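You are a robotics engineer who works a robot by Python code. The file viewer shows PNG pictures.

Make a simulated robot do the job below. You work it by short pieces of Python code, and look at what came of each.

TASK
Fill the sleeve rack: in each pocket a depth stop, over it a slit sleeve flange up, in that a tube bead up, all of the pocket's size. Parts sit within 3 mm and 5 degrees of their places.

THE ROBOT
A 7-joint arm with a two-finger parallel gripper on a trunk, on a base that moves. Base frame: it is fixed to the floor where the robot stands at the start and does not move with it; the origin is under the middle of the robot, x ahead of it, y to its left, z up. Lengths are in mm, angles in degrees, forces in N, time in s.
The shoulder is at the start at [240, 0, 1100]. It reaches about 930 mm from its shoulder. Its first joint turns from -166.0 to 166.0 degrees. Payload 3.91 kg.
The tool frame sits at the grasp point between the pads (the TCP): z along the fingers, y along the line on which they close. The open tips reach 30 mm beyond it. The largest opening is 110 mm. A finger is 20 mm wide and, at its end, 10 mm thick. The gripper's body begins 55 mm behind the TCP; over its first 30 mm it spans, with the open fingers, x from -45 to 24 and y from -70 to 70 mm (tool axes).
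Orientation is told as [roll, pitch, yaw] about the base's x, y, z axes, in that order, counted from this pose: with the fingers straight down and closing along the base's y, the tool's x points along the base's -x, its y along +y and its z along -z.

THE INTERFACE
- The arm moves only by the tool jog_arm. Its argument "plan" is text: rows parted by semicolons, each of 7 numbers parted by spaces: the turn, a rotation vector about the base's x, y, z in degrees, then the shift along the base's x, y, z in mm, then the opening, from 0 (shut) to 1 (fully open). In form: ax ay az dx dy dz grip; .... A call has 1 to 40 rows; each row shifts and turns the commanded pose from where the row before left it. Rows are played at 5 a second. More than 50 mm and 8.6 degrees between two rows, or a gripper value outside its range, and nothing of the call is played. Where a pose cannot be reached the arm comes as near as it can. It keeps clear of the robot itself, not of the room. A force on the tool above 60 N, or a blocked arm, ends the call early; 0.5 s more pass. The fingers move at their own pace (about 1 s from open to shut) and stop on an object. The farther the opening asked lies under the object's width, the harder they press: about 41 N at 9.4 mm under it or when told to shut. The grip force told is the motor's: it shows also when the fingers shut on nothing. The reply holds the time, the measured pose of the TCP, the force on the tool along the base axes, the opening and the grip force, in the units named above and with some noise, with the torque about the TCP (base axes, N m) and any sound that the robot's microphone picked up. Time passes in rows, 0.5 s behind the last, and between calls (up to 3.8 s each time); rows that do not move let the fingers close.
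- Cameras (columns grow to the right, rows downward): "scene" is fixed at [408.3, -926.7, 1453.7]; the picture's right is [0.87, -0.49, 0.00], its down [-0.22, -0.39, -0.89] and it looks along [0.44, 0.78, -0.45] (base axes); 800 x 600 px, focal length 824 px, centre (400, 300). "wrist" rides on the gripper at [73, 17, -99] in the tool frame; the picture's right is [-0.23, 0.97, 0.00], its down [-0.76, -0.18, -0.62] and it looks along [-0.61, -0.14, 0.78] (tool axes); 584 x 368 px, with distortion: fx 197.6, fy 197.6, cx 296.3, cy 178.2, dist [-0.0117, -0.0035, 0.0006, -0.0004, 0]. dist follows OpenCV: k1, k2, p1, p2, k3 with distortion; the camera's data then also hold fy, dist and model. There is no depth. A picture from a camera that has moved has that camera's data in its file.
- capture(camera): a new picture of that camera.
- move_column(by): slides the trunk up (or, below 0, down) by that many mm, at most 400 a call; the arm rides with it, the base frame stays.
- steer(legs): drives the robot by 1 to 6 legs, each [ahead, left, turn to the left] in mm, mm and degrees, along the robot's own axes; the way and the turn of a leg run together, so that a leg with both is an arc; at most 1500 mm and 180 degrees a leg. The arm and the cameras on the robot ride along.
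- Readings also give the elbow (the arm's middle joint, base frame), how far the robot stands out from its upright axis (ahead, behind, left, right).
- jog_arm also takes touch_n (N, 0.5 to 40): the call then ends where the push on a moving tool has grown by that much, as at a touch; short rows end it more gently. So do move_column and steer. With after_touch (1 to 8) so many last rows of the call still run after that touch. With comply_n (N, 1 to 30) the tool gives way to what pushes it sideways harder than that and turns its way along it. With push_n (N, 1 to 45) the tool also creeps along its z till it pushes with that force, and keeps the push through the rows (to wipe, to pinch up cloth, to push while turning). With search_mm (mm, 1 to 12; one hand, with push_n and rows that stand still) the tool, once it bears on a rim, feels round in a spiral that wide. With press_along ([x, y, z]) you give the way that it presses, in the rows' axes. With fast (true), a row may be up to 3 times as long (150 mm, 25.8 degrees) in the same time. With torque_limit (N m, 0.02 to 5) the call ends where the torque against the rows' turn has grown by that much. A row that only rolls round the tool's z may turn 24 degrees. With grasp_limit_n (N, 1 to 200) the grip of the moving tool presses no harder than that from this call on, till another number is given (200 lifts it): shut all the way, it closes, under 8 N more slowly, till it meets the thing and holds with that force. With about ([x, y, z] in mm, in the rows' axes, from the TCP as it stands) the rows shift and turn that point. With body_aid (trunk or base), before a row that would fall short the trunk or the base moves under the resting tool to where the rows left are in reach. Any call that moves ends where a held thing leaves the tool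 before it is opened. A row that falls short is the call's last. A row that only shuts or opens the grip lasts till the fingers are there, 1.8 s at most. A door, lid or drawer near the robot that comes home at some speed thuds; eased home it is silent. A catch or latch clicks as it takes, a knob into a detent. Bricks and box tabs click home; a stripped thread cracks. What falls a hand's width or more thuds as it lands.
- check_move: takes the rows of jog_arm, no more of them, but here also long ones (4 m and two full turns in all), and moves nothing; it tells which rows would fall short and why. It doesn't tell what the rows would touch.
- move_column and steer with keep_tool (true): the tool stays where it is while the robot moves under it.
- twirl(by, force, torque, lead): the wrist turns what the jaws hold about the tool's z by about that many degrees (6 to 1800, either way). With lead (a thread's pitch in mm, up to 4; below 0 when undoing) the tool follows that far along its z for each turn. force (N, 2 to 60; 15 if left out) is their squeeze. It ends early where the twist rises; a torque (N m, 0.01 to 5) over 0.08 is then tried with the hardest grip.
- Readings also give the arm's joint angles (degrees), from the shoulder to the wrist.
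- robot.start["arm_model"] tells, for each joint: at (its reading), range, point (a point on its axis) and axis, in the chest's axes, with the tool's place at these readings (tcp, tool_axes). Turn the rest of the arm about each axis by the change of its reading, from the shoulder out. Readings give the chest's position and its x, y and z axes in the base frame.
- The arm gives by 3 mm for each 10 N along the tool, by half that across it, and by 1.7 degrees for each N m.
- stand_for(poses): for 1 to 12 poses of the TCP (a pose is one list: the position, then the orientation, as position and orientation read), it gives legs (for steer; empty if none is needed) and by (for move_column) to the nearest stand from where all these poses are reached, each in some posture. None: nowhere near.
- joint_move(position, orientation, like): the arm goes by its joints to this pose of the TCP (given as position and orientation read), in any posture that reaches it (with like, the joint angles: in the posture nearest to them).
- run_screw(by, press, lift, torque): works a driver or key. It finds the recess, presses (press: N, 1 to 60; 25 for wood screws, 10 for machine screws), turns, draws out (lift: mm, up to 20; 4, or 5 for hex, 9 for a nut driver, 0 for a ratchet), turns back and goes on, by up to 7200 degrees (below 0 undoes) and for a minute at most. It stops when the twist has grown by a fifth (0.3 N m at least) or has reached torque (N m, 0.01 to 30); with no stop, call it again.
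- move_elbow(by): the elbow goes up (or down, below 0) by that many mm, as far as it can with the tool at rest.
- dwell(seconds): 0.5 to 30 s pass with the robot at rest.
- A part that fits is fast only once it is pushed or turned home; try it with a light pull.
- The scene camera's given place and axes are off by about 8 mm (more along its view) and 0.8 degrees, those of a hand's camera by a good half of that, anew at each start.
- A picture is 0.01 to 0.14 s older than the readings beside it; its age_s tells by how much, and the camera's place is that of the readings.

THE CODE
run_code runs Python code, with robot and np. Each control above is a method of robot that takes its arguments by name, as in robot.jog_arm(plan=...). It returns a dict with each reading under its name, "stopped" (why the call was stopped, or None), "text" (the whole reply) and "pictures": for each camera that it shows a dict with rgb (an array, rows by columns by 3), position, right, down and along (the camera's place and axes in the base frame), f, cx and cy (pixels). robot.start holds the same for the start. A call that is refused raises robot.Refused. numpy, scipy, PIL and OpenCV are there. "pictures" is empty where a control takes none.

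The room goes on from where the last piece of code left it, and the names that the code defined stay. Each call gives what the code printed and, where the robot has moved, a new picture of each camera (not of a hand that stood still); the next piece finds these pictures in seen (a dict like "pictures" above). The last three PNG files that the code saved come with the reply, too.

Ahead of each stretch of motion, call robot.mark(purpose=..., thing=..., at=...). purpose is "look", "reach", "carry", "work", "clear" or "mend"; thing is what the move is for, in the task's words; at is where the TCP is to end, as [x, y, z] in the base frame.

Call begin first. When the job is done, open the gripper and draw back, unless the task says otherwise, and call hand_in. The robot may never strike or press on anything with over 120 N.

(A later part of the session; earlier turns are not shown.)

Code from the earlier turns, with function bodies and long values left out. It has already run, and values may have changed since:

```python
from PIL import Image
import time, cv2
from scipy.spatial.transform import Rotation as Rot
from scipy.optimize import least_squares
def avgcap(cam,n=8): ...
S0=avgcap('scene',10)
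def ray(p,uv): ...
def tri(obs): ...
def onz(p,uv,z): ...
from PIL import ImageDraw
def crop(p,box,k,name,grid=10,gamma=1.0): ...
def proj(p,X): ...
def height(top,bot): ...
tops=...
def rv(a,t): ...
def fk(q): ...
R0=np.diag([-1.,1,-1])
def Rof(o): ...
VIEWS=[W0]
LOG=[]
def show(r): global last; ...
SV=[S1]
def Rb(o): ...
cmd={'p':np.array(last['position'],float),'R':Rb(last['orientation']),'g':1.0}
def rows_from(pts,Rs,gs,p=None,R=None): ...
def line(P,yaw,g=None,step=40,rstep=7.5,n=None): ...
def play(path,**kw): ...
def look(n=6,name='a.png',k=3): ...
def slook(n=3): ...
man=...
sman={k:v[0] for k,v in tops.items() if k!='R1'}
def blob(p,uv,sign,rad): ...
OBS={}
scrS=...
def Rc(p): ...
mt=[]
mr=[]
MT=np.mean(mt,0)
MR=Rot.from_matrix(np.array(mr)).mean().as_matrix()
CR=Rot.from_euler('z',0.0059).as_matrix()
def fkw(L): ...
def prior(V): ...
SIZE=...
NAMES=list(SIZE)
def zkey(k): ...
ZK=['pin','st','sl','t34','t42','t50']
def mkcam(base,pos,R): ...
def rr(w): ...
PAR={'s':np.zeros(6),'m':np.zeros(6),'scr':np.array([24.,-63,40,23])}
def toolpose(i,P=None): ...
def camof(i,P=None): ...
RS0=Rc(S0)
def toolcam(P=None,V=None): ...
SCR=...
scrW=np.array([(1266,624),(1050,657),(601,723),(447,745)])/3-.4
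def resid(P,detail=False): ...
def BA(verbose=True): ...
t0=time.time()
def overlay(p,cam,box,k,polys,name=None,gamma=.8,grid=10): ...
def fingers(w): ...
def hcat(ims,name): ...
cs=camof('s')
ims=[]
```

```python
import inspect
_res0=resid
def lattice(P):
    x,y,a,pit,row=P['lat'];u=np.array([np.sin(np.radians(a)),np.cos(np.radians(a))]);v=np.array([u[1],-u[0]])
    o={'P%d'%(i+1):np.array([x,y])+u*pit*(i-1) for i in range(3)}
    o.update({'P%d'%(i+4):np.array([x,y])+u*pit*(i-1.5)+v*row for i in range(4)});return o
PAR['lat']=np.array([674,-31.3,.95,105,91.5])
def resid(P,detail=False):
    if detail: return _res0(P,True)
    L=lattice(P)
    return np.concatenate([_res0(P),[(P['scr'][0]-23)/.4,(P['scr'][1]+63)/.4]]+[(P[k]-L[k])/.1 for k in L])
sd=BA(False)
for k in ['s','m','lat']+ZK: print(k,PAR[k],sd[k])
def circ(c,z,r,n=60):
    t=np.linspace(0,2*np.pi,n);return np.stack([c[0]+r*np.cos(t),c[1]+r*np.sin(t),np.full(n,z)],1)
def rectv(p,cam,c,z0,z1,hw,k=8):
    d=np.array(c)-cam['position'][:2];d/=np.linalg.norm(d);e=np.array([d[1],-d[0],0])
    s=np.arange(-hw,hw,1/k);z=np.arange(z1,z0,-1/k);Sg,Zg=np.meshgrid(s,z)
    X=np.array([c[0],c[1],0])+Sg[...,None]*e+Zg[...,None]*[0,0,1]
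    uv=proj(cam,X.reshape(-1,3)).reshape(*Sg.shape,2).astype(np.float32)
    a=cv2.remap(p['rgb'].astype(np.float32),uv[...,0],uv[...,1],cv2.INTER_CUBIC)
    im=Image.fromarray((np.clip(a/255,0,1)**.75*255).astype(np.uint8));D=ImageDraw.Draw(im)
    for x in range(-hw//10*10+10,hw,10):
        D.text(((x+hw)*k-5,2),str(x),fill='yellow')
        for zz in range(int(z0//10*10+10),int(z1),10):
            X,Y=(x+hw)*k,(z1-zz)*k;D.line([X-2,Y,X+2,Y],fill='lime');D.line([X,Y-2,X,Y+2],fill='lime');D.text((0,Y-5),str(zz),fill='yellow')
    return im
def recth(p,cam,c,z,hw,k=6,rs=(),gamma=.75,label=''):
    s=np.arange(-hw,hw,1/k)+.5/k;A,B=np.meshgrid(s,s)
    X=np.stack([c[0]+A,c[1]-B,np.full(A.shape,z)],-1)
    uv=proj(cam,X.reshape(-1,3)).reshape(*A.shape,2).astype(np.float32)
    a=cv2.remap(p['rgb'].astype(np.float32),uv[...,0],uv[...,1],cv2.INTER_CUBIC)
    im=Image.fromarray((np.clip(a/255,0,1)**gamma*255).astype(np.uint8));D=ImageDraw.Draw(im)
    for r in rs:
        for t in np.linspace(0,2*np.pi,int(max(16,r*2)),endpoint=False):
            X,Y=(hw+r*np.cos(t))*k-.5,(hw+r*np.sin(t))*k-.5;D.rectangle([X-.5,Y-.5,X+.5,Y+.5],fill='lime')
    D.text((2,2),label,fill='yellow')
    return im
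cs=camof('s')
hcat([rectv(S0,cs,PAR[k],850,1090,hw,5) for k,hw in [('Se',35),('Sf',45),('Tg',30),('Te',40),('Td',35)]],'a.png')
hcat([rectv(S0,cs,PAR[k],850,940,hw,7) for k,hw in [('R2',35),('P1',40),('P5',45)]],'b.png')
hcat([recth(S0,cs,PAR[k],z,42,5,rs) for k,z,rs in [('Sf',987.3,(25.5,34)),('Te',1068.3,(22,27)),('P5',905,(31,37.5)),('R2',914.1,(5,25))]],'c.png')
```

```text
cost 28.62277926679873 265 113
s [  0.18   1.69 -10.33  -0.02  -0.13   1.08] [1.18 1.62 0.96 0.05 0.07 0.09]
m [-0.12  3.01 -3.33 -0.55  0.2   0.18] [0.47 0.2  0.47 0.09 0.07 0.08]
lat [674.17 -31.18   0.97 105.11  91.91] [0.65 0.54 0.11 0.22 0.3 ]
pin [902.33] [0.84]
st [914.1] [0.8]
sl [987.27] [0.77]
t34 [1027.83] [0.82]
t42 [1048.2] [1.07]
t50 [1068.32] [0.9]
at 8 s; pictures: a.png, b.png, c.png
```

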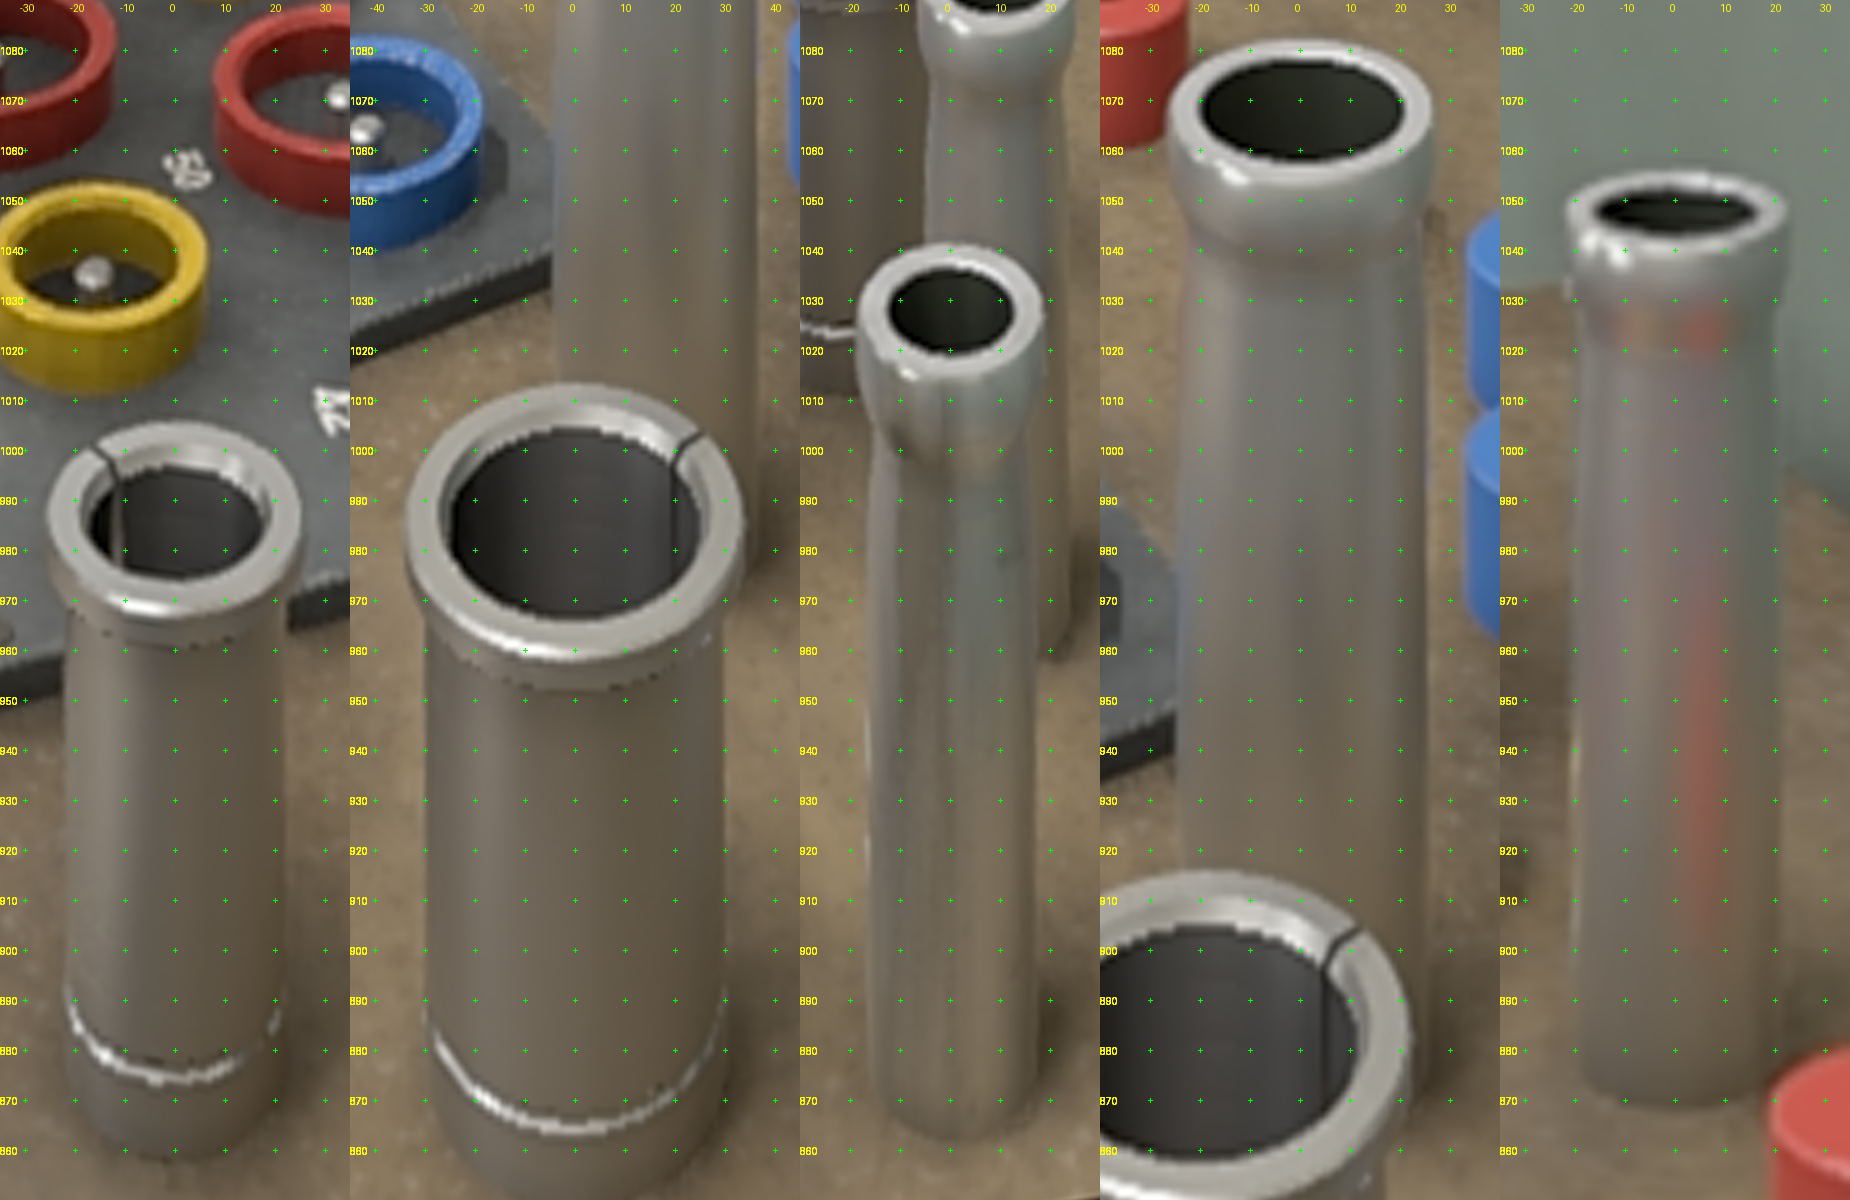

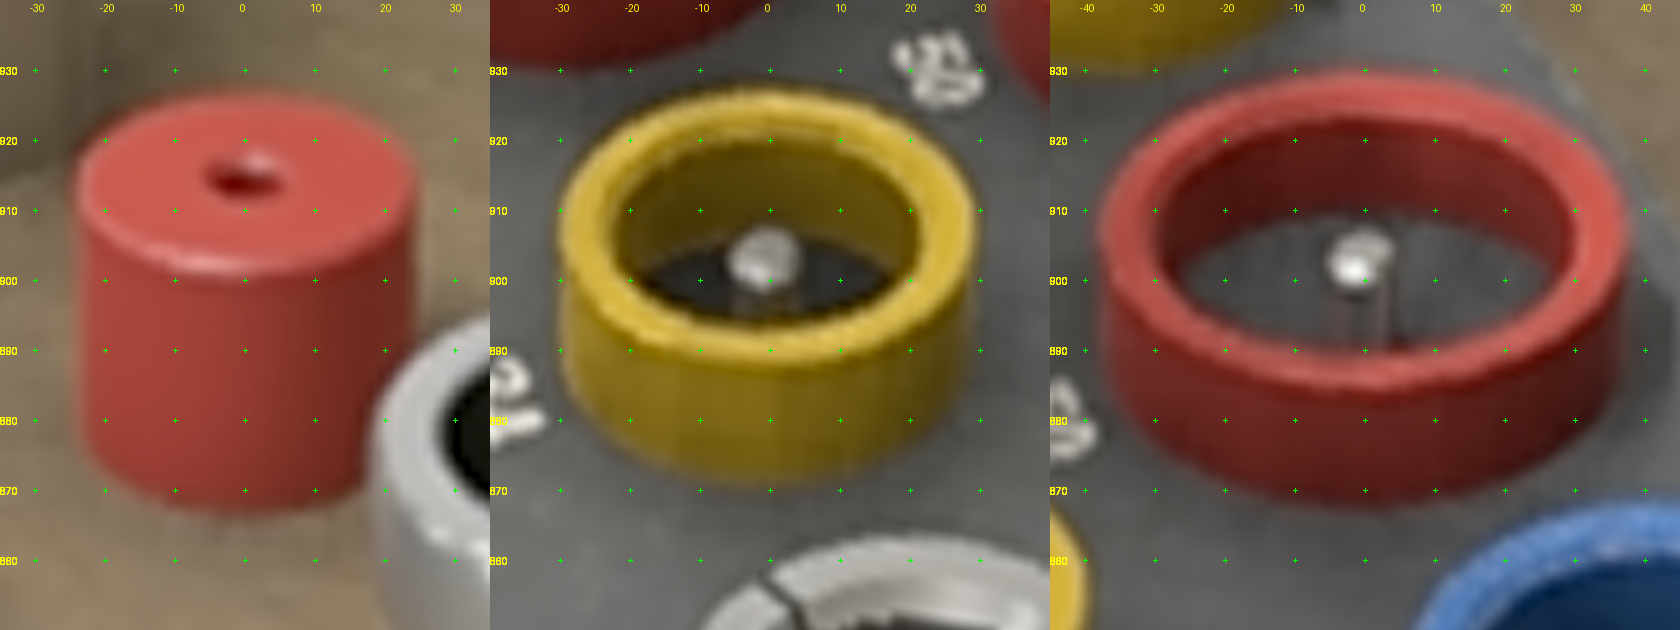

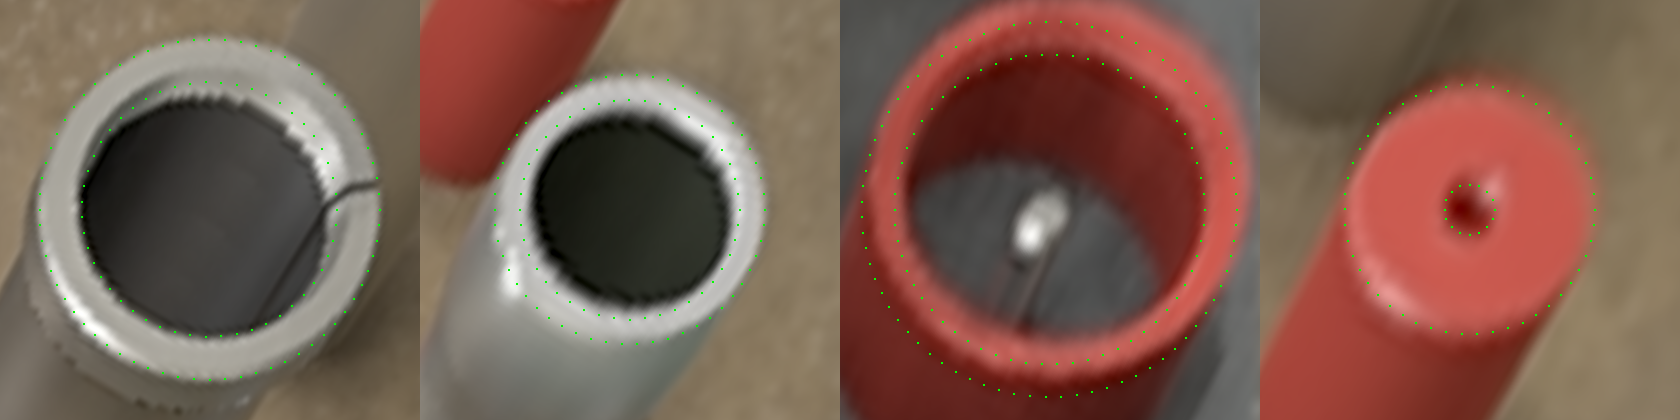

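```python
from scipy.ndimage import map_coordinates, gaussian_filter1d
ZT=878.
def kind(k): return {'P':'ring','S':'sleeve','T':'tube'}.get(k[0],'stop')
def HT(k): return {'ring':30,'stop':36,'sleeve':110,'tube':150+(SIZE[k]-34)*2.5}[kind(k)]
def RAD(k): return SIZE[k]/2+{'ring':12.7,'stop':0,'sleeve':8.6,'tube':1.6}[kind(k)]
def edges_of(k):
    r=SIZE[k]/2  # (polarity outward, [(r,dz)])
    return {'ring':[(-1,[(r+12.5,-.4)]),(1,[(r+5.4,-2.5),(r+7,0)])],'stop':[(-1,[(r-.6,-.3)]),(1,[(5,-.7),(5.8,0)])],
            'sleeve':[(-1,[(r+8.3,-.6)]),(1,[(r+.1,-4),(r+2,0)])],'tube':[(-1,[(r+1,-.5)]),(1,[(r-4.7,-.5),(r-4.3,0)])]}[kind(k)]
def handmask(w):
    m=np.zeros((368,584),np.uint8);tc=toolcam()
    for s in (1,-1):
        for th,z1 in ((10,30),(14,8)):
            P=np.array([[x,s*(w/2+t),z] for x in(-10,10) for t in (0,th) for z in (-55,z1)])
            cv2.fillConvexPoly(m,cv2.convexHull(proj(tc,P).round().astype(np.int32)),1)
    cv2.fillConvexPoly(m,cv2.convexHull(np.array([[140,226],[455,178],[492,226],[580,368],[50,368]],np.int32)),1) if w>95 else cv2.fillConvexPoly(m,cv2.convexHull(np.array([[140,232],[438,184],[482,230],[580,368],[50,368]],np.int32)),1)
    return cv2.dilate(m,np.ones((7,7),np.uint8))
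WHERE={}  # part -> pocket, or 'hand'
def state(where=None):
    where=WHERE if where is None else where;o={}
    for k in NAMES:
        w=where.get(k)
        if w=='hand': continue
        if w is None: o[k]=(PAR[k],ZT+HT(k))
        else: o[k]=(PAR[w],ZT+10+HT(k)+(36 if k[0]=='T' else 0))
    return o
def occl(cam,X,st,skip):
    bad=np.zeros(len(X),bool);C=cam['position']
    for k,(c,zt) in st.items():
        if k in skip or zt<=X[0,2]+1: continue
        t1=min(1,(zt-X[0,2])/(C[2]-X[0,2]));D=(C-X)[:,:2];t=np.clip(((c-X[:,:2])*D).sum(1)/(D*D).sum(1),0,t1)
        bad|=np.linalg.norm(X[:,:2]+t[:,None]*D-c,axis=1)<RAD(k)+3
    return bad
def fitrim(V,cam,k,c,zt,st=None,w=None,win=2.5,n=72,use=(0,1),skip=()):
    rgb=V['rgb'].astype(float)
    if kind(k) in('ring','stop'):
        G={50:rgb[...,0]-.8*rgb[...,1],34:rgb[...,0]-rgb[...,2],42:rgb[...,2]-.8*rgb[...,0]}[SIZE[k]]
    else: G=rgb[...,1]*.5+rgb[...,2]*.5
    hm=handmask(w) if w is not None else np.zeros(G.shape)
    th=np.linspace(0,2*np.pi,n,endpoint=False);E=np.stack([np.cos(th),np.sin(th)],1);c=np.array(c,float);C=cam['position'];dr=np.zeros(2)
    if (np.array([*c,zt])-C)@cam['along']<50: return None
    for it in range(3):
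        A=[];b=[];wt=[]
        for j,(pol,cand) in enumerate(edges_of(k)):
            if j not in use: continue
            rho=np.min([r-dz*((C[:2]-c-r*E)*E).sum(1)/(C[2]-zt-dz) for r,dz in cand],0)+dr[j]
            X=np.c_[c+rho[:,None]*E,np.full(n,zt)];uv=proj(cam,X)
            Jr=proj(cam,X+np.c_[E,np.zeros(n)]*.1)-uv;Jt=proj(cam,X+np.c_[-E[:,1],E[:,0],np.zeros(n)]*.1)-uv
            N=np.c_[Jt[:,1],-Jt[:,0]];N/=np.linalg.norm(N,axis=1,keepdims=True);N*=np.sign((N*Jr).sum(1))[:,None];sc=(N*Jr).sum(1)*10
            ok=(uv[:,0]>3)&(uv[:,0]<G.shape[1]-4)&(uv[:,1]>3)&(uv[:,1]<G.shape[0]-4)
            ok[ok]=hm[uv[ok,1].round().astype(int),uv[ok,0].round().astype(int)]==0
            if st: ok&=~occl(cam,X,st,(k,)+tuple(skip))
            wn=win if it==0 else 2.
            s=np.arange(-wn-1,wn+1.01,.1)
            for i in np.where(ok)[0]:
                pr=map_coordinates(G,[uv[i,1]+s*N[i,1],uv[i,0]+s*N[i,0]],order=1,mode='nearest')
                g=gaussian_filter1d(pr,6,order=1,mode='nearest')[10:-10]*pol*10;m=g.argmax()
                if m in(0,len(g)-1) or g[m]<4: continue
                A.append([*E[i],j==0,j==1]);b.append(s[10+m]/sc[i]);wt.append(sc[i]*min(1,g[m]/12)*min(1,np.linalg.norm(Jt[i])*10*rho[i]*2*np.pi/n/2)**.5)
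        if len(b)<12: return None
        A=np.array(A,float);b=np.array(b);wt=np.array(wt);rw=np.ones(len(b))
        for _ in range(6):
            M=np.vstack([A*(wt*rw)[:,None],np.array([[0,0,1,0],[0,0,0,1]])*.8]);x=np.linalg.lstsq(M,np.r_[b*wt*rw,-dr*.8],rcond=None)[0]
            e=(A@x-b)*wt;rw=1/np.sqrt(1+(e/.3)**2)
        c+=x[:2];dr+=x[2:]
    cov=np.linalg.inv(M.T@M)[:2,:2]*.3**2
    return dict(c=c,dr=dr,n=len(b)/n/len(use),rms=np.sqrt(np.mean(e**2)),sd=np.sqrt(np.linalg.eigvalsh(cov)[-1]))
def zkey(k): return {'P':'ring','S':'sl','T':'t%d'%SIZE[k]}.get(k[0],'st')
PAR['ring']=np.array([908.]);PAR.pop('pin');ZK=['ring','st','sl','t34','t42','t50']
OBS0=dict(OBS)
for V in VIEWS: V['where']={}
S0['where']={}
def measure(i,verbose=True,win=2.5):
    V=S0 if i=='s' else VIEWS[i];cam=camof(i);st=state(V['where'])
    for k in NAMES:
        OBS.pop((i,k),None)
        if k in V['where']: continue
        z=PAR[zkey(k)][0]
        filled=k[0]=='P' and k in V['where'].values()
        f=fitrim(V,cam,k,PAR[k],z,st,None if i=='s' else V['read']['grip_width'],win=win,use=(0,) if filled else (0,1))
        if f is None or f['n']<.45: continue
        if verbose: print(i,k,f['c']-PAR[k],'dr',f['dr'],'n %.2f rms %.2f sd %.2f'%(f['n'],f['rms'],f['sd']))
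        if f['rms']<.55: OBS[(i,k)]=(proj(cam,[*f['c'],z]),(.2 if f['n']>.85 else .35 if f['n']>.65 else .7)*(1.5 if filled else 1))
for i in ['s',0,1,2,3,4]: measure(i,False)
sd=BA(False)
for i in ['s',0,1,2,3,4]: measure(i)
sd=BA()
```

```text
cost 28.227643387467108 265 113
s P1 [-0.1   0.01] dr [ 0.39 -0.27] n 1.00 rms 0.27 sd 0.09
s P2 [-0.08  0.26] dr [ 0.28 -0.08] n 1.00 rms 0.27 sd 0.10
s P3 [-0.31 -0.33] dr [ 0.41 -0.31] n 1.00 rms 0.20 sd 0.12
s P4 [0.14 0.14] dr [0.13 0.03] n 1.00 rms 0.19 sd 0.08
s P5 [-0.01  0.17] dr [ 0.35 -0.15] n 1.00 rms 0.20 sd 0.09
s P6 [0.02 0.07] dr [ 0.52 -0.4 ] n 0.99 rms 0.23 sd 0.13
s P7 [0.01 0.09] dr [ 0.45 -0.48] n 1.00 rms 0.20 sd 0.13
s Y1 [-0.07 -0.12] dr [ 0.39 -0.19] n 0.92 rms 0.18 sd 0.36
s Y2 [0.21 0.69] dr [0.08 0.11] n 1.00 rms 0.19 sd 0.29
s R2 [0.18 0.39] dr [0.22 0.15] n 1.00 rms 0.12 sd 0.17
s B1 [0.59 0.07] dr [0.09 0.23] n 0.72 rms 0.20 sd 0.23
s Sa [-0.01  0.05] dr [0.91 0.19] n 1.00 rms 0.35 sd 0.26
s Sb [-0.4 -1.4] dr [ 0.5  -0.27] n 0.71 rms 0.32 sd 0.34
s Sc [-0.19 -0.36] dr [ 0.36 -0.06] n 0.97 rms 0.26 sd 0.29
s Sd [0.11 0.26] dr [0.9  0.31] n 0.74 rms 0.43 sd 0.13
s Se [-0.08  0.03] dr [0.18 0.21] n 0.99 rms 0.54 sd 0.07
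s Sf [-0.04 -0.01] dr [0.4  0.16] n 0.99 rms 0.53 sd 0.07
s Sg [0.71 0.7 ] dr [0.63 0.22] n 0.93 rms 0.55 sd 0.08
s Ta [-0.01 -0.01] dr [ 0.73 -0.79] n 0.99 rms 0.38 sd 0.36
s Tb [-0.   -0.01] dr [ 0.57 -0.59] n 0.98 rms 0.29 sd 0.25
s Tc [ 0.15 -0.54] dr [ 0.57 -0.55] n 0.99 rms 0.28 sd 0.29
s Td [ 0.   -0.01] dr [ 0.43 -0.48] n 0.98 rms 0.31 sd 0.25
s Te [-0.04 -0.07] dr [0.47 0.07] n 1.00 rms 0.37 sd 0.09
s Tf [0.17 0.12] dr [0.45 0.08] n 1.00 rms 0.31 sd 0.09
s Tg [ 0.04 -0.03] dr [0.34 0.27] n 1.00 rms 0.30 sd 0.07
0 P3 [-0.44  0.14] dr [ 0.87 -1.81] n 0.97 rms 0.34 sd 0.23
0 P7 [0.09 0.02] dr [ 0.92 -1.84] n 0.93 rms 0.43 sd 0.30
0 Y2 [-1.15 -0.75] dr [ 0.47 -0.08] n 0.56 rms 0.26 sd 0.72
0 Sc [-0.94 -0.66] dr [ 0.44 -0.69] n 0.83 rms 0.26 sd 0.51
0 Se [ 0.43 -0.13] dr [ 0.75 -0.25] n 0.91 rms 0.25 sd 0.23
0 Tc [-0.1  -0.65] dr [ 0.6  -0.75] n 0.58 rms 0.53 sd 0.54
1 P1 [-0.37 -0.32] dr [ 1.07 -1.65] n 1.00 rms 0.30 sd 0.15
1 P2 [0.05 0.13] dr [ 1.01 -1.15] n 1.00 rms 0.31 sd 0.13
1 P3 [0.31 0.13] dr [ 0.7  -1.08] n 1.00 rms 0.33 sd 0.13
1 P5 [-0.39 -0.33] dr [ 1.3  -1.81] n 0.92 rms 0.34 sd 0.17
1 P6 [0.02 0.12] dr [ 1.01 -1.78] n 0.97 rms 0.51 sd 0.21
1 P7 [0.2  0.15] dr [ 0.86 -1.5 ] n 0.99 rms 0.37 sd 0.17
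1 Y2 [0.   0.38] dr [ 0.18 -0.06] n 0.88 rms 0.19 sd 0.42
1 R1 [ 0.05 -0.07] dr [0.08 0.12] n 0.53 rms 0.20 sd 0.56
1 R2 [-0.11 -0.19] dr [0.24 0.18] n 0.83 rms 0.17 sd 0.43
1 B1 [-0.38 -0.49] dr [0.43 0.09] n 0.83 rms 0.07 sd 0.56
1 B2 [-0.56 -0.35] dr [0.43 0.04] n 1.00 rms 0.15 sd 0.37
1 Sc [0.41 0.14] dr [ 0.56 -0.5 ] n 1.00 rms 0.25 sd 0.26
1 Sd [-1.38 -0.91] dr [0.4  0.12] n 0.58 rms 0.16 sd 0.47
1 Se [ 0.24 -0.04] dr [0.43 0.71] n 1.00 rms 0.19 sd 0.11
1 Sf [0.13 0.07] dr [0.92 0.48] n 1.00 rms 0.24 sd 0.14
1 Sg [-0.19 -0.29] dr [ 0.97 -0.51] n 0.83 rms 0.25 sd 0.32
1 Td [-0.04 -0.04] dr [ 0.79 -1.15] n 1.00 rms 0.33 sd 0.29
1 Te [0.   0.34] dr [ 1.28 -0.93] n 1.00 rms 0.16 sd 0.15
1 Tf [-0.52  0.28] dr [ 1.35 -1.31] n 0.94 rms 0.16 sd 0.29
1 Tg [-0.15  0.12] dr [ 1.2  -1.27] n 1.00 rms 0.12 sd 0.21
2 P1 [ 0.27 -0.2 ] dr [ 0.45 -0.83] n 1.00 rms 0.14 sd 0.07
2 P2 [ 0.29 -0.07] dr [ 0.64 -0.72] n 1.00 rms 0.22 sd 0.08
2 P3 [0.18 0.27] dr [ 0.54 -0.71] n 1.00 rms 0.30 sd 0.10
2 P4 [-0.14  0.1 ] dr [ 0.71 -0.96] n 1.00 rms 0.12 sd 0.09
2 P5 [-0.24 -0.22] dr [ 0.88 -1.14] n 0.98 rms 0.14 sd 0.10
2 P6 [-0.26 -0.21] dr [ 0.87 -1.63] n 0.88 rms 0.51 sd 0.16
2 P7 [-0.32 -0.1 ] dr [ 1.02 -1.25] n 1.00 rms 0.30 sd 0.13
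2 R2 [0.12 0.24] dr [0.32 0.19] n 0.81 rms 0.07 sd 0.34
2 R3 [0.43 0.08] dr [-0.05  0.18] n 1.00 rms 0.14 sd 0.25
2 B1 [-0.78 -0.16] dr [0.63 0.14] n 1.00 rms 0.14 sd 0.29
2 B2 [ 0.16 -0.11] dr [0.3  0.28] n 1.00 rms 0.20 sd 0.25
2 Sb [-0.14 -0.38] dr [ 0.67 -0.37] n 0.59 rms 0.43 sd 0.32
2 Sc [0.25 1.09] dr [ 0.4  -0.39] n 0.69 rms 0.32 sd 0.35
2 Sd [-0.08 -0.25] dr [ 0.57 -0.66] n 0.53 rms 0.28 sd 0.31
2 Sf [ 0.19 -0.12] dr [0.13 0.11] n 0.97 rms 0.61 sd 0.08
2 Sg [ 0.04 -0.  ] dr [ 0.14 -0.05] n 1.00 rms 0.44 sd 0.15
2 Tc [-0.06  0.31] dr [ 1.22 -0.93] n 1.00 rms 0.32 sd 0.19
2 Te [ 0.06 -0.12] dr [ 0.43 -0.13] n 1.00 rms 0.16 sd 0.07
2 Tf [-0.13 -0.06] dr [ 0.87 -0.62] n 1.00 rms 0.15 sd 0.13
2 Tg [-0.15  0.12] dr [ 0.31 -0.34] n 1.00 rms 0.22 sd 0.10
3 P3 [-0.06 -0.05] dr [ 0.47 -0.26] n 0.63 rms 0.25 sd 0.12
3 P5 [0.12 0.13] dr [ 0.25 -0.63] n 0.93 rms 0.12 sd 0.05
3 P6 [ 0.05 -0.4 ] dr [ 0.56 -0.77] n 1.00 rms 0.23 sd 0.07
3 P7 [ 0.08 -0.16] dr [ 0.55 -0.7 ] n 1.00 rms 0.26 sd 0.08
3 Y1 [0.37 0.34] dr [-0.   -0.17] n 0.52 rms 0.08 sd 0.30
3 R2 [-0.03 -0.07] dr [0.17 0.05] n 1.00 rms 0.18 sd 0.15
3 R3 [-0.13 -0.12] dr [0.21 0.  ] n 1.00 rms 0.14 sd 0.14
3 B1 [0.13 0.01] dr [0.16 0.27] n 1.00 rms 0.13 sd 0.14
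3 B2 [-0.01  0.11] dr [0.22 0.15] n 1.00 rms 0.23 sd 0.11
3 Sb [0.04 0.63] dr [0.6  0.07] n 0.78 rms 0.44 sd 0.24
3 Sd [ 0.17 -1.11] dr [0.18 0.15] n 0.99 rms 0.62 sd 0.07
3 Tc [-0.17 -0.33] dr [ 0.91 -0.69] n 0.97 rms 0.28 sd 0.13
4 P7 [ 0.05 -0.06] dr [ 0.12 -0.24] n 0.81 rms 0.24 sd 0.06
4 Y2 [ 0.06 -0.41] dr [ 0.24 -0.29] n 0.94 rms 0.18 sd 0.15
4 R2 [-0.01 -0.05] dr [ 0.1  -0.04] n 0.97 rms 0.36 sd 0.09
4 R3 [-0.02  0.03] dr [-0.02  0.21] n 0.99 rms 0.25 sd 0.06
4 B1 [-0.06  0.08] dr [0.01 0.19] n 0.90 rms 0.18 sd 0.07
4 Sb [ 0.15 -0.03] dr [ 0.65 -0.04] n 0.58 rms 0.33 sd 0.21
4 Tc [0.   0.13] dr [0.58 0.07] n 0.95 rms 0.31 sd 0.08
cost 28.240994947377597 265 113
s [  0.51  -0.24 -10.25  -0.01  -0.18   1.04] +- [1.11 1.12 0.79 0.04 0.06 0.07]
m [ 0.34  3.34 -3.77 -0.51  0.13  0.15] +- [0.45 0.19 0.45 0.07 0.06 0.07]
scr [ 22.98 -62.99  46.24  25.4 ] +- [0.38 0.4  0.22 0.17]
st [914.34] +- [0.71]
sl [988.3] +- [0.67]
t34 [1028.64] +- [0.63]
t42 [1048.51] +- [0.67]
t50 [1068.67] +- [0.6]
P1 [ 671.79 -136.92] +- [0.57 0.43]
P2 [673.66 -31.83] +- [0.54 0.48]
P3 [675.49  73.24] +- [0.54 0.58]
P4 [ 762.95 -191.04] +- [0.63 0.43]
P5 [764.79 -85.99] +- [0.57 0.45]
P6 [766.66  19.03] +- [0.54 0.53]
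P7 [768.53 124.11] +- [0.56 0.64]
Y1 [623.6  325.12] +- [0.73 1.51]
Y2 [891.92 189.31] +- [0.66 0.82]
R1 [937.7  357.88] +- [2.77 2.84]
R2 [909.44   2.27] +- [0.62 0.57]
R3 [921.84 -91.56] +- [0.67 0.53]
B1 [ 943.33 -175.66] +- [0.72 0.56]
B2 [ 896.17 -243.95] +- [0.76 0.57]
Sa [653.34 435.48] +- [0.85 2.21]
Sb [824.15 417.94] +- [0.85 1.79]
Sc [911.43 258.18] +- [0.81 1.21]
Sd [ 878.34 -315.44] +- [0.92 0.76]
Se [ 622.45 -336.11] +- [0.62 0.47]
Sf [ 693.55 -431.19] +- [0.72 0.52]
Sg [ 882.33 -509.69] +- [1.07 0.9 ]
Ta [731.67 423.96] +- [0.96 2.52]
Tb [706.64 248.47] +- [0.76 1.9 ]
Tc [818.7  265.28] +- [0.61 1.03]
Td [912.55 102.87] +- [0.74 0.94]
Te [ 774.94 -329.11] +- [0.61 0.45]
Tf [ 848.06 -412.38] +- [0.76 0.55]
Tg [ 772.07 -487.42] +- [0.76 0.58]
('v', 0) [ 0.05 -0.06 -0.04  0.02 -0.02 -0.03] +- [0.41 0.4  0.41 0.05 0.05 0.05]
('v', 1) [-0.14 -0.21  0.06 -0.04 -0.07  0.03] +- [0.35 0.36 0.33 0.04 0.05 0.04]
('v', 2) [ 0.17  0.17 -0.41 -0.12  0.03 -0.02] +- [0.31 0.33 0.31 0.05 0.05 0.04]
('v', 3) [-0.06  0.17  0.2   0.1   0.09 -0.01] +- [0.29 0.31 0.28 0.05 0.05 0.04]
('v', 4) [-0.02 -0.07  0.2  -0.    0.    0.03] +- [0.36 0.37 0.32 0.05 0.05 0.05]
lat [673.65 -31.84   1.01 105.07  92.1 ] +- [0.53 0.48 0.08 0.17 0.2 ]
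ring [908.52] +- [0.69]
at 8 s; pictures: none, as the robot has not moved
```

```python
cs=camof('s');p,R=toolpose(1)
for uv in [(286,43),(284.5,2)]:
    d=R.T@ray(cs,uv);o=R.T@(cs['position']-p);print(o+d*(-45-o[0])/d[0])
def box(x0,x1,y0,y1,z0,z1):
    return np.array([[x0,y0,z0],[x1,y0,z0],[x1,y1,z0],[x0,y1,z0],[x0,y0,z0],[x0,y0,z1],[x1,y0,z1],[x1,y0,z0],[x1,y0,z1],[x1,y1,z1],[x1,y1,z0],[x1,y1,z1],[x0,y1,z1],[x0,y1,z0],[x0,y1,z1],[x0,y0,z1]],float)
def hboxes(w):
    B=[]
    for s in(1,-1):
        for xx,t,z0,z1 in((10,10,8,30),(10,14,-45,8),(12,15,-68,-45)):
            ys=sorted([s*w/2,s*(w/2+t)]);B.append((-xx,xx,*ys,z0,z1))
    B+=[(-23,24,-57,57,-112,-55),(-45,-22,-25,25,-125,-60),(60,102,3,42,-140,-92),(30,70,0,25,-150,-110)]
    return np.array(B,float)
ims=[]
for sv,i,bx,w in [(1,2,(210,0,400,200),110),(2,3,(270,0,440,200),110),(3,4,(325,10,450,210),76)]:
    p,R=toolpose(i);ims.append(overlay(SV[sv],cs,bx,4,[(box(*b)@R.T+p,'lime') for b in hboxes(w)]))
hcat(ims,'a.png')
def hclear(p,yaw,w,obst):
    # obst: array n x (x,y,r,ztop) ; returns clearance per obstacle
    c,s=np.cos(np.radians(yaw)),np.sin(np.radians(yaw));d=obst[:,:2]-p[:2]
    tx=-(d[:,0]*c+d[:,1]*s);ty=-d[:,0]*s+d[:,1]*c;B=hboxes(w)
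    dx=np.maximum(0,np.maximum(B[:,0,None]-tx,tx-B[:,1,None]));dy=np.maximum(0,np.maximum(B[:,2,None]-ty,ty-B[:,3,None]))
    dh=np.hypot(dx,dy)-obst[:,2];dz=(p[2]-B[:,5,None])-obst[:,3]
    dd=np.hypot(tx,ty)-obst[:,2]
    dh=np.vstack([dh,dd-45,dd-62]);dz=np.vstack([dz,p[2]+112-obst[:,3],p[2]+165-obst[:,3]])
    return np.where((dh>0)&(dz>0),np.hypot(dh,dz),np.maximum(dh,dz)).min(0)
def obsts(where=None,skip=()):
    st=state(where);ks=[k for k in st if k not in skip]
    return ks,np.array([[*st[k][0],RAD(k),st[k][1]+.6] for k in ks])
DEPTH={'stop':12.5,'sleeve':22,'tube':25}
def graspz(k): return ZT+.4+HT(k)+30-DEPTH[kind(k)]
yaws=np.arange(-180,180,15)
print('  ',' '.join('%4d'%y for y in yaws))
for k in NAMES[7:]:
    ks,O=obsts(skip=(k,))
    print(k,' '.join('%4d'%min(99,hclear(np.array([*PAR[k],graspz(k)]),y,2*RAD(k)+16,O).min()) for y in yaws))
def drawmap(name,paths=(),where=None):
    im=Image.new('RGB',(1500,850),'white');D=ImageDraw.Draw(im);f=lambda p:((560-p[1])*1.25,(1090-p[0])*1.25)
    for k,(c,z) in state(where).items():
        X,Y=f(c);r=RAD(k)*1.25;D.ellipse([X-r,Y-r,X+r,Y+r],outline={34:'orange',42:'blue',50:'red'}[SIZE[k]],width=3,fill={'tube':'#999','sleeve':'#ddd'}.get(kind(k)));D.text((X-6,Y-5),k,fill='black')
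    for P in paths: D.line([f(p) for p in P],fill='green')
    X,Y=f([440,-28]);D.ellipse([X-9,Y-9,X+9,Y+9],fill='black');im.save(name)
drawmap('b.png')
```

```text
[-45.   -11.32 -58.  ]
[-45.   -14.4  -85.71]
   -180 -165 -150 -135 -120 -105  -90  -75  -60  -45  -30  -15    0   15   30   45   60   75   90  105  120  135  150  165
Y1    8   23   25   17   11   15   33   35   31   23   24   27   24   24   25   29   26   25   32   33   10  -13  -18  -16
Y2   -1   -1    1    7   18   14   18   11    0  -18  -22  -10   -1   -1    2    3    3    3    1  -22  -22  -18   -1   -1
R1   17   17   26   26   29   32   29   26   26   17   17   20   17   16   25   25   17   29   34   35   26   16   16   20
R2   20   17   18   28   28    3  -22  -22  -11    8   16   18   20   17   18   29   26   30   32   28   26   26   17   18
R3   20   20   20   24   34   44   53   61   52   41   31   24   20   20   20   24   34   44   53   61   52   41   31   24
B1   19   20   20   23   31   40   37   28   22   20   20   20   19   20   20   23   31   40   37   28   22   20   20   20
B2   -1   -1   -1    3    3    3    3    3    0   -1   -1   -1   -1   -1   -1    9   11   20   17   10    0   -1   -1   -1
Sa   19   19   11   -2   -9   -4   -5   -8    0    2    2    7    6    1    2   -1   -8   -4   -5   -9    0   12   20   19
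Sb   20   16   14   13    5    7    8    4    7   19   26   19   19   19   19   12    4    7    8    4    8   17   14   19
Sc   26   21   20   17    9   12   13    9   12   24   37   39   39   39   30   16    9   12   13    9   13   22   20   25
Sd   31   31   26   27   21   16   19   19   15   20   30   25   19   19   19   19   20   15   19   19   16   21   27   26
Se   31   28   26   36   38   44   54   66   65   70   65   53   43   37   36   36   38   44   54   65   64   70   65   43
Sf   42   32   25   20   19   19   23   39   38   42   42   39   38   32   25   21   21   23   30   39   42   46   45   42
Sg   29   28   28   32   37   38   37   39   44   55   43   34   29   28   28   32   38   38   37   39   45   43   44   34
Ta   69   64   59   56   55   54   54   55   56   59   64   70   69   64   59   56   55   54   54   55   56   59   64   70
Tb   81   82   72   61   52   46   44   44   45   51   60   71   81   82   72   61   52   46   44   44   45   51   60   71
Tc   60   60   54   48   44   42   41   41   41   47   56   66   69   62   54   48   44   42   41   41   41   47   56   57
Td   95   94   96   99   99   99   99   99   99   99   96   94   95   94   96   99   99   99   99   99   99   99   96   94
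Te   57   50   48   49   49   53   61   62   62   65   71   66   57   50   48   49   49   53   61   62   62   65   71   66
Tf   35   30   31   33   30   31   40   48   43   38   37   37   35   30   31   33   30   32   40   41   43   38   37   37
Tg   40   33   29   29   29   29   32   38   46   47   46   49   40   33   29   29   29   29   32   38   46   47   46   49
at 8 s; pictures: a.png, b.png
```

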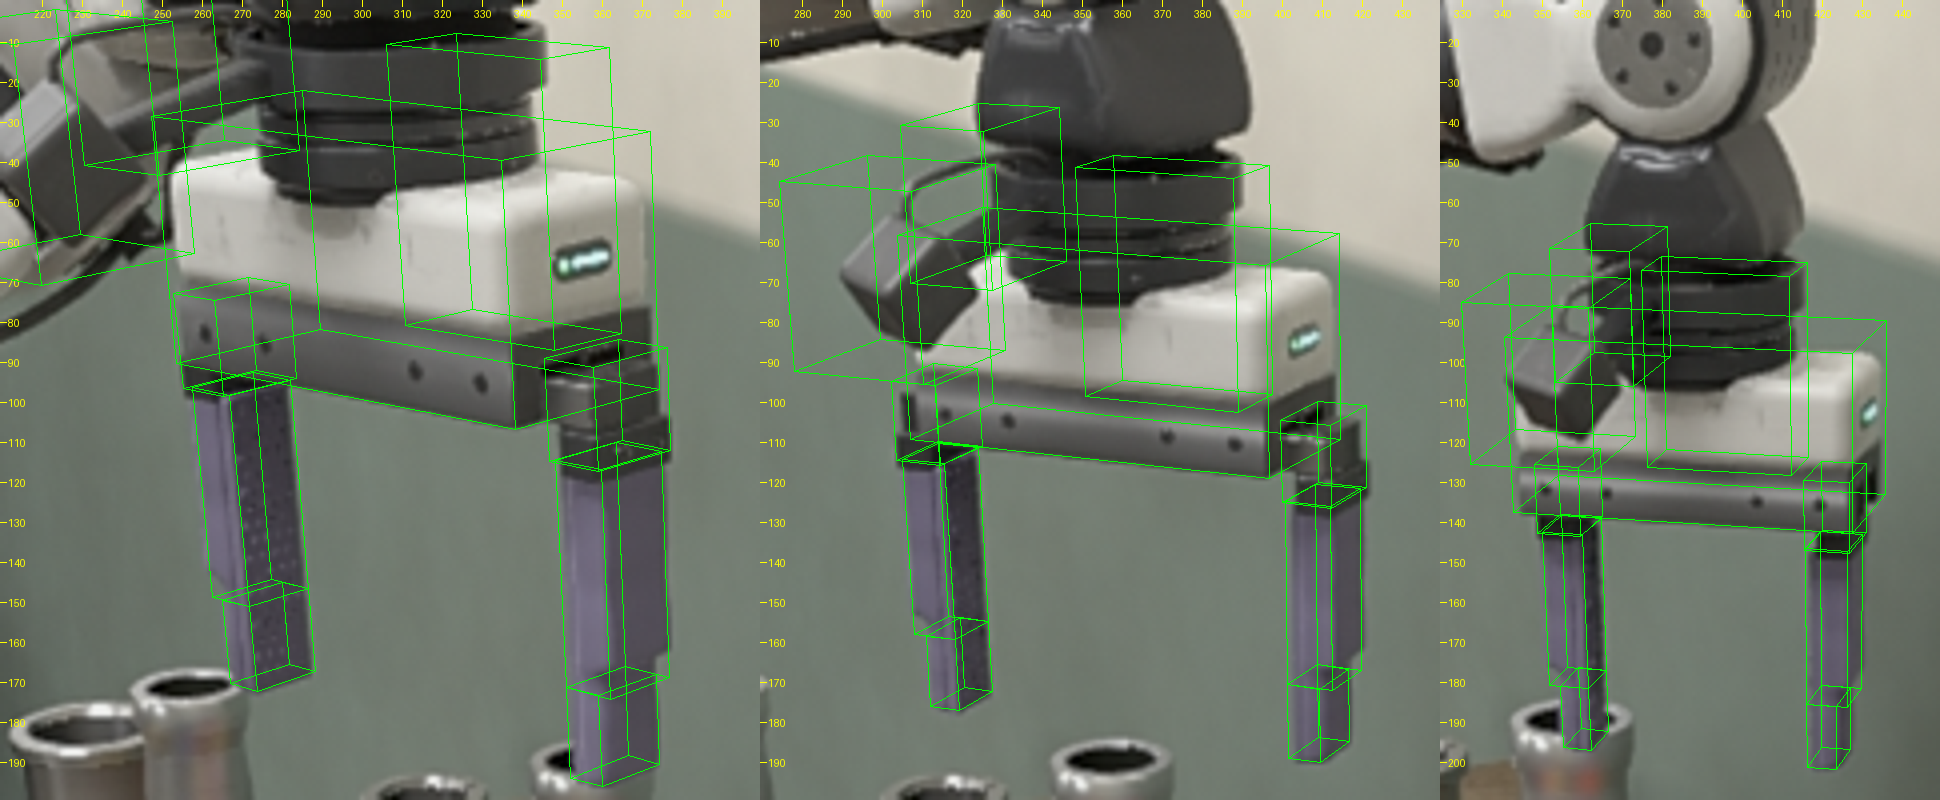

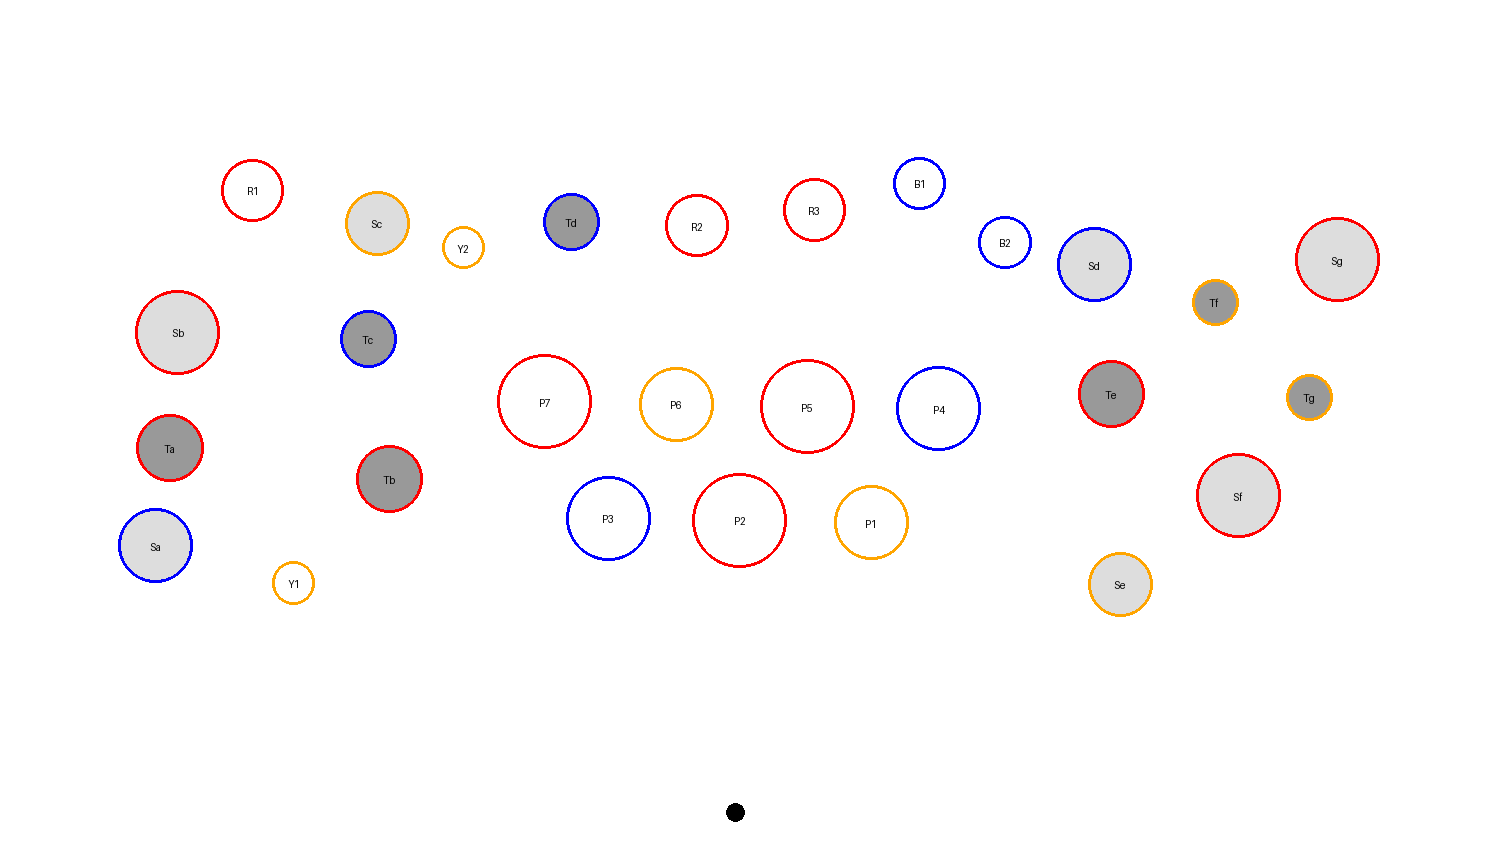

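```python
def simq(q,path,chest=None,Wt=np.ones(7),sub=2):
    chest=np.array(last['chest position']) if chest is None else np.array(chest);q=np.array(q,float);out=[]
    for P,Q in zip(path[0],path[1]):
        Pt=CR.T@(np.array(P)-chest);Rt=CR.T@Q.as_matrix()@R0
        for it in range(sub+2):
            p,R,pts,axs=fk(q)
            e=np.r_[(Pt-p)/1000,cv2.Rodrigues(Rt@R.T)[0].ravel()]/max(1,sub-it)
            J=np.vstack([np.cross(axs,p-pts).T/1000,axs.T])*Wt
            q+=np.degrees(Wt*(J.T@np.linalg.solve(J@J.T+1e-5*np.eye(6),e)))
        out.append(q.copy())
    return np.array(out)
def seg(a,b,n=10):
    ts=np.arange(1,n+1)/n;pa,pb=np.array(a['position']),np.array(b['position']);oa,ob=np.array(a['orientation']),np.array(b['orientation'])
    return [pa+(pb-pa)*t for t in ts],[Rb(oa+(ob-oa)*t) for t in ts]
for a,b in zip(LOG[1:],LOG[2:]):
    print(simq(a['joint angles'],seg(a,b))[-1],b['joint angles'])
def elb(q): return CR@fk(q)[2][3]+last['chest position']
qs=simq(last['joint angles'],line([909.4,2.3,932],45));print(qs[-1],elb(qs[-1]))
```

```text
[-27.8  101.94  52.67 119.87  58.75 114.26  57.45] [-32.6, 108.1, 55.6, 120.0, 55.6, 107.9, 61.7]
[-48.71  97.91  62.33 115.45  69.94 110.9   72.92] [-53.6, 107.9, 68.2, 115.6, 64.1, 100.8, 77.5]
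[-57.64 101.68  78.44 104.03  75.62  98.22  86.62] [-57.6, 101.5, 78.3, 104.0, 75.8, 98.4, 86.7]
[-58.3   90.18  93.52 110.03  91.04  86.63  83.57] [ 657.72  261.24 1158.77]
at 8 s; pictures: none, as the robot has not moved
```

```python
for i,c in zip([1,2,3,4],[[589,-352.1,1286.4],[720,-207,1215],[830,-86,1160],[917,10,1095]]): print(toolpose(i)[0]-c)
def look(n=6,name='a.png',k=3):
    W=avgcap('wrist',n);W['read']=LOG[-1];W.pop('reads');W['rgb']=W['rgb'].astype(np.float32);VIEWS.append(W);W['id']=len(VIEWS)-1
    W['where']=dict(WHERE);W['cmd']=dict(cmd)
    if name: crop(W,(0,0,584,260),k,name,grid=20,gamma=.8)
    return W
robot.mark(purpose='reach',thing='depth stop 50',at=[909.4,2.3,932])
show(robot.move_elbow(by=90));print(last['text'])
path=line([*PAR['R2'],975],45)
qs=simq(last['joint angles'],path);print(qs[-1],elb(qs[-1]))
if elb(qs[-1])[2]>1200:
    play(path);W=look();measure(W['id'])
```

```text
[-0.37 -0.1   0.61]
[-0.9  -0.28 -0.3 ]
[-0.63  0.29  0.09]
[ 0.6  -0.83 -0.68]
t 8.9 pos [917.1, 9.1, 1094.7] ori [0.2, -0.1, 45.0] F [-0.6, -0.5, -0.2] T [0.01, -0.01, 0.0] w 76.0 0.1 q [-59.3, 118.7, 91.2, 104.1, 62.4, 82.4, 92.7] elb [631.2, 227.4, 1331.9] STOP: None {}
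t: 8.9
position: [917.1, 9.1, 1094.7]
orientation: [0.2, -0.1, 45.0]
force: [-0.6, -0.5, -0.2]
torque: [0.01, -0.01, 0.0]
grip_width: 76.0
finger_force: 0.1
joint angles: [-59.3, 118.7, 91.2, 104.1, 62.4, 82.4, 92.7]
elbow: [631.2, 227.4, 1331.9]
trunk travel left (down, up): [-674.0, 8.0]
robot x, y, heading: [198.5, -29.2, 0.4]
stands out: [774.0, 340.0, 340.0, 340.0]
chest position: [341.5, -29.8, 1159.7]
chest axes: [[1.0, 0.0058, 0.0003], [-0.0058, 1.0, 0.0002], [-0.0003, -0.0002, 1.0]]
[-56.87 111.21 102.35 110.27  73.47  71.79  86.91] [ 653.71  236.5  1282.93]
t 10.1 pos [909.8, 3.6, 973.7] ori [0.1, -0.2, 45.0] F [0.9, 0.4, 1.1] T [0.01, 0.01, 0.02] w 76.0 0.0 q [-57.9, 105.0, 97.6, 110.2, 78.3, 78.0, 85.3] elb [654.8, 247.5, 1246.6] STOP: None {"joints allow a turn about the tool's z of": [80.0, -260.0]}
5 P7 [0.78 0.5 ] dr [-0.16 -0.11] n 0.89 rms 0.24 sd 0.04
5 R2 [0.47 0.2 ] dr [-0.08  0.27] n 0.99 rms 0.19 sd 0.05
5 R3 [0.24 0.28] dr [-0.11  0.34] n 1.00 rms 0.25 sd 0.04
5 B1 [0.03 0.41] dr [-0.06  0.23] n 0.99 rms 0.24 sd 0.04
at 10 s; pictures: scene, wrist, a.png
```

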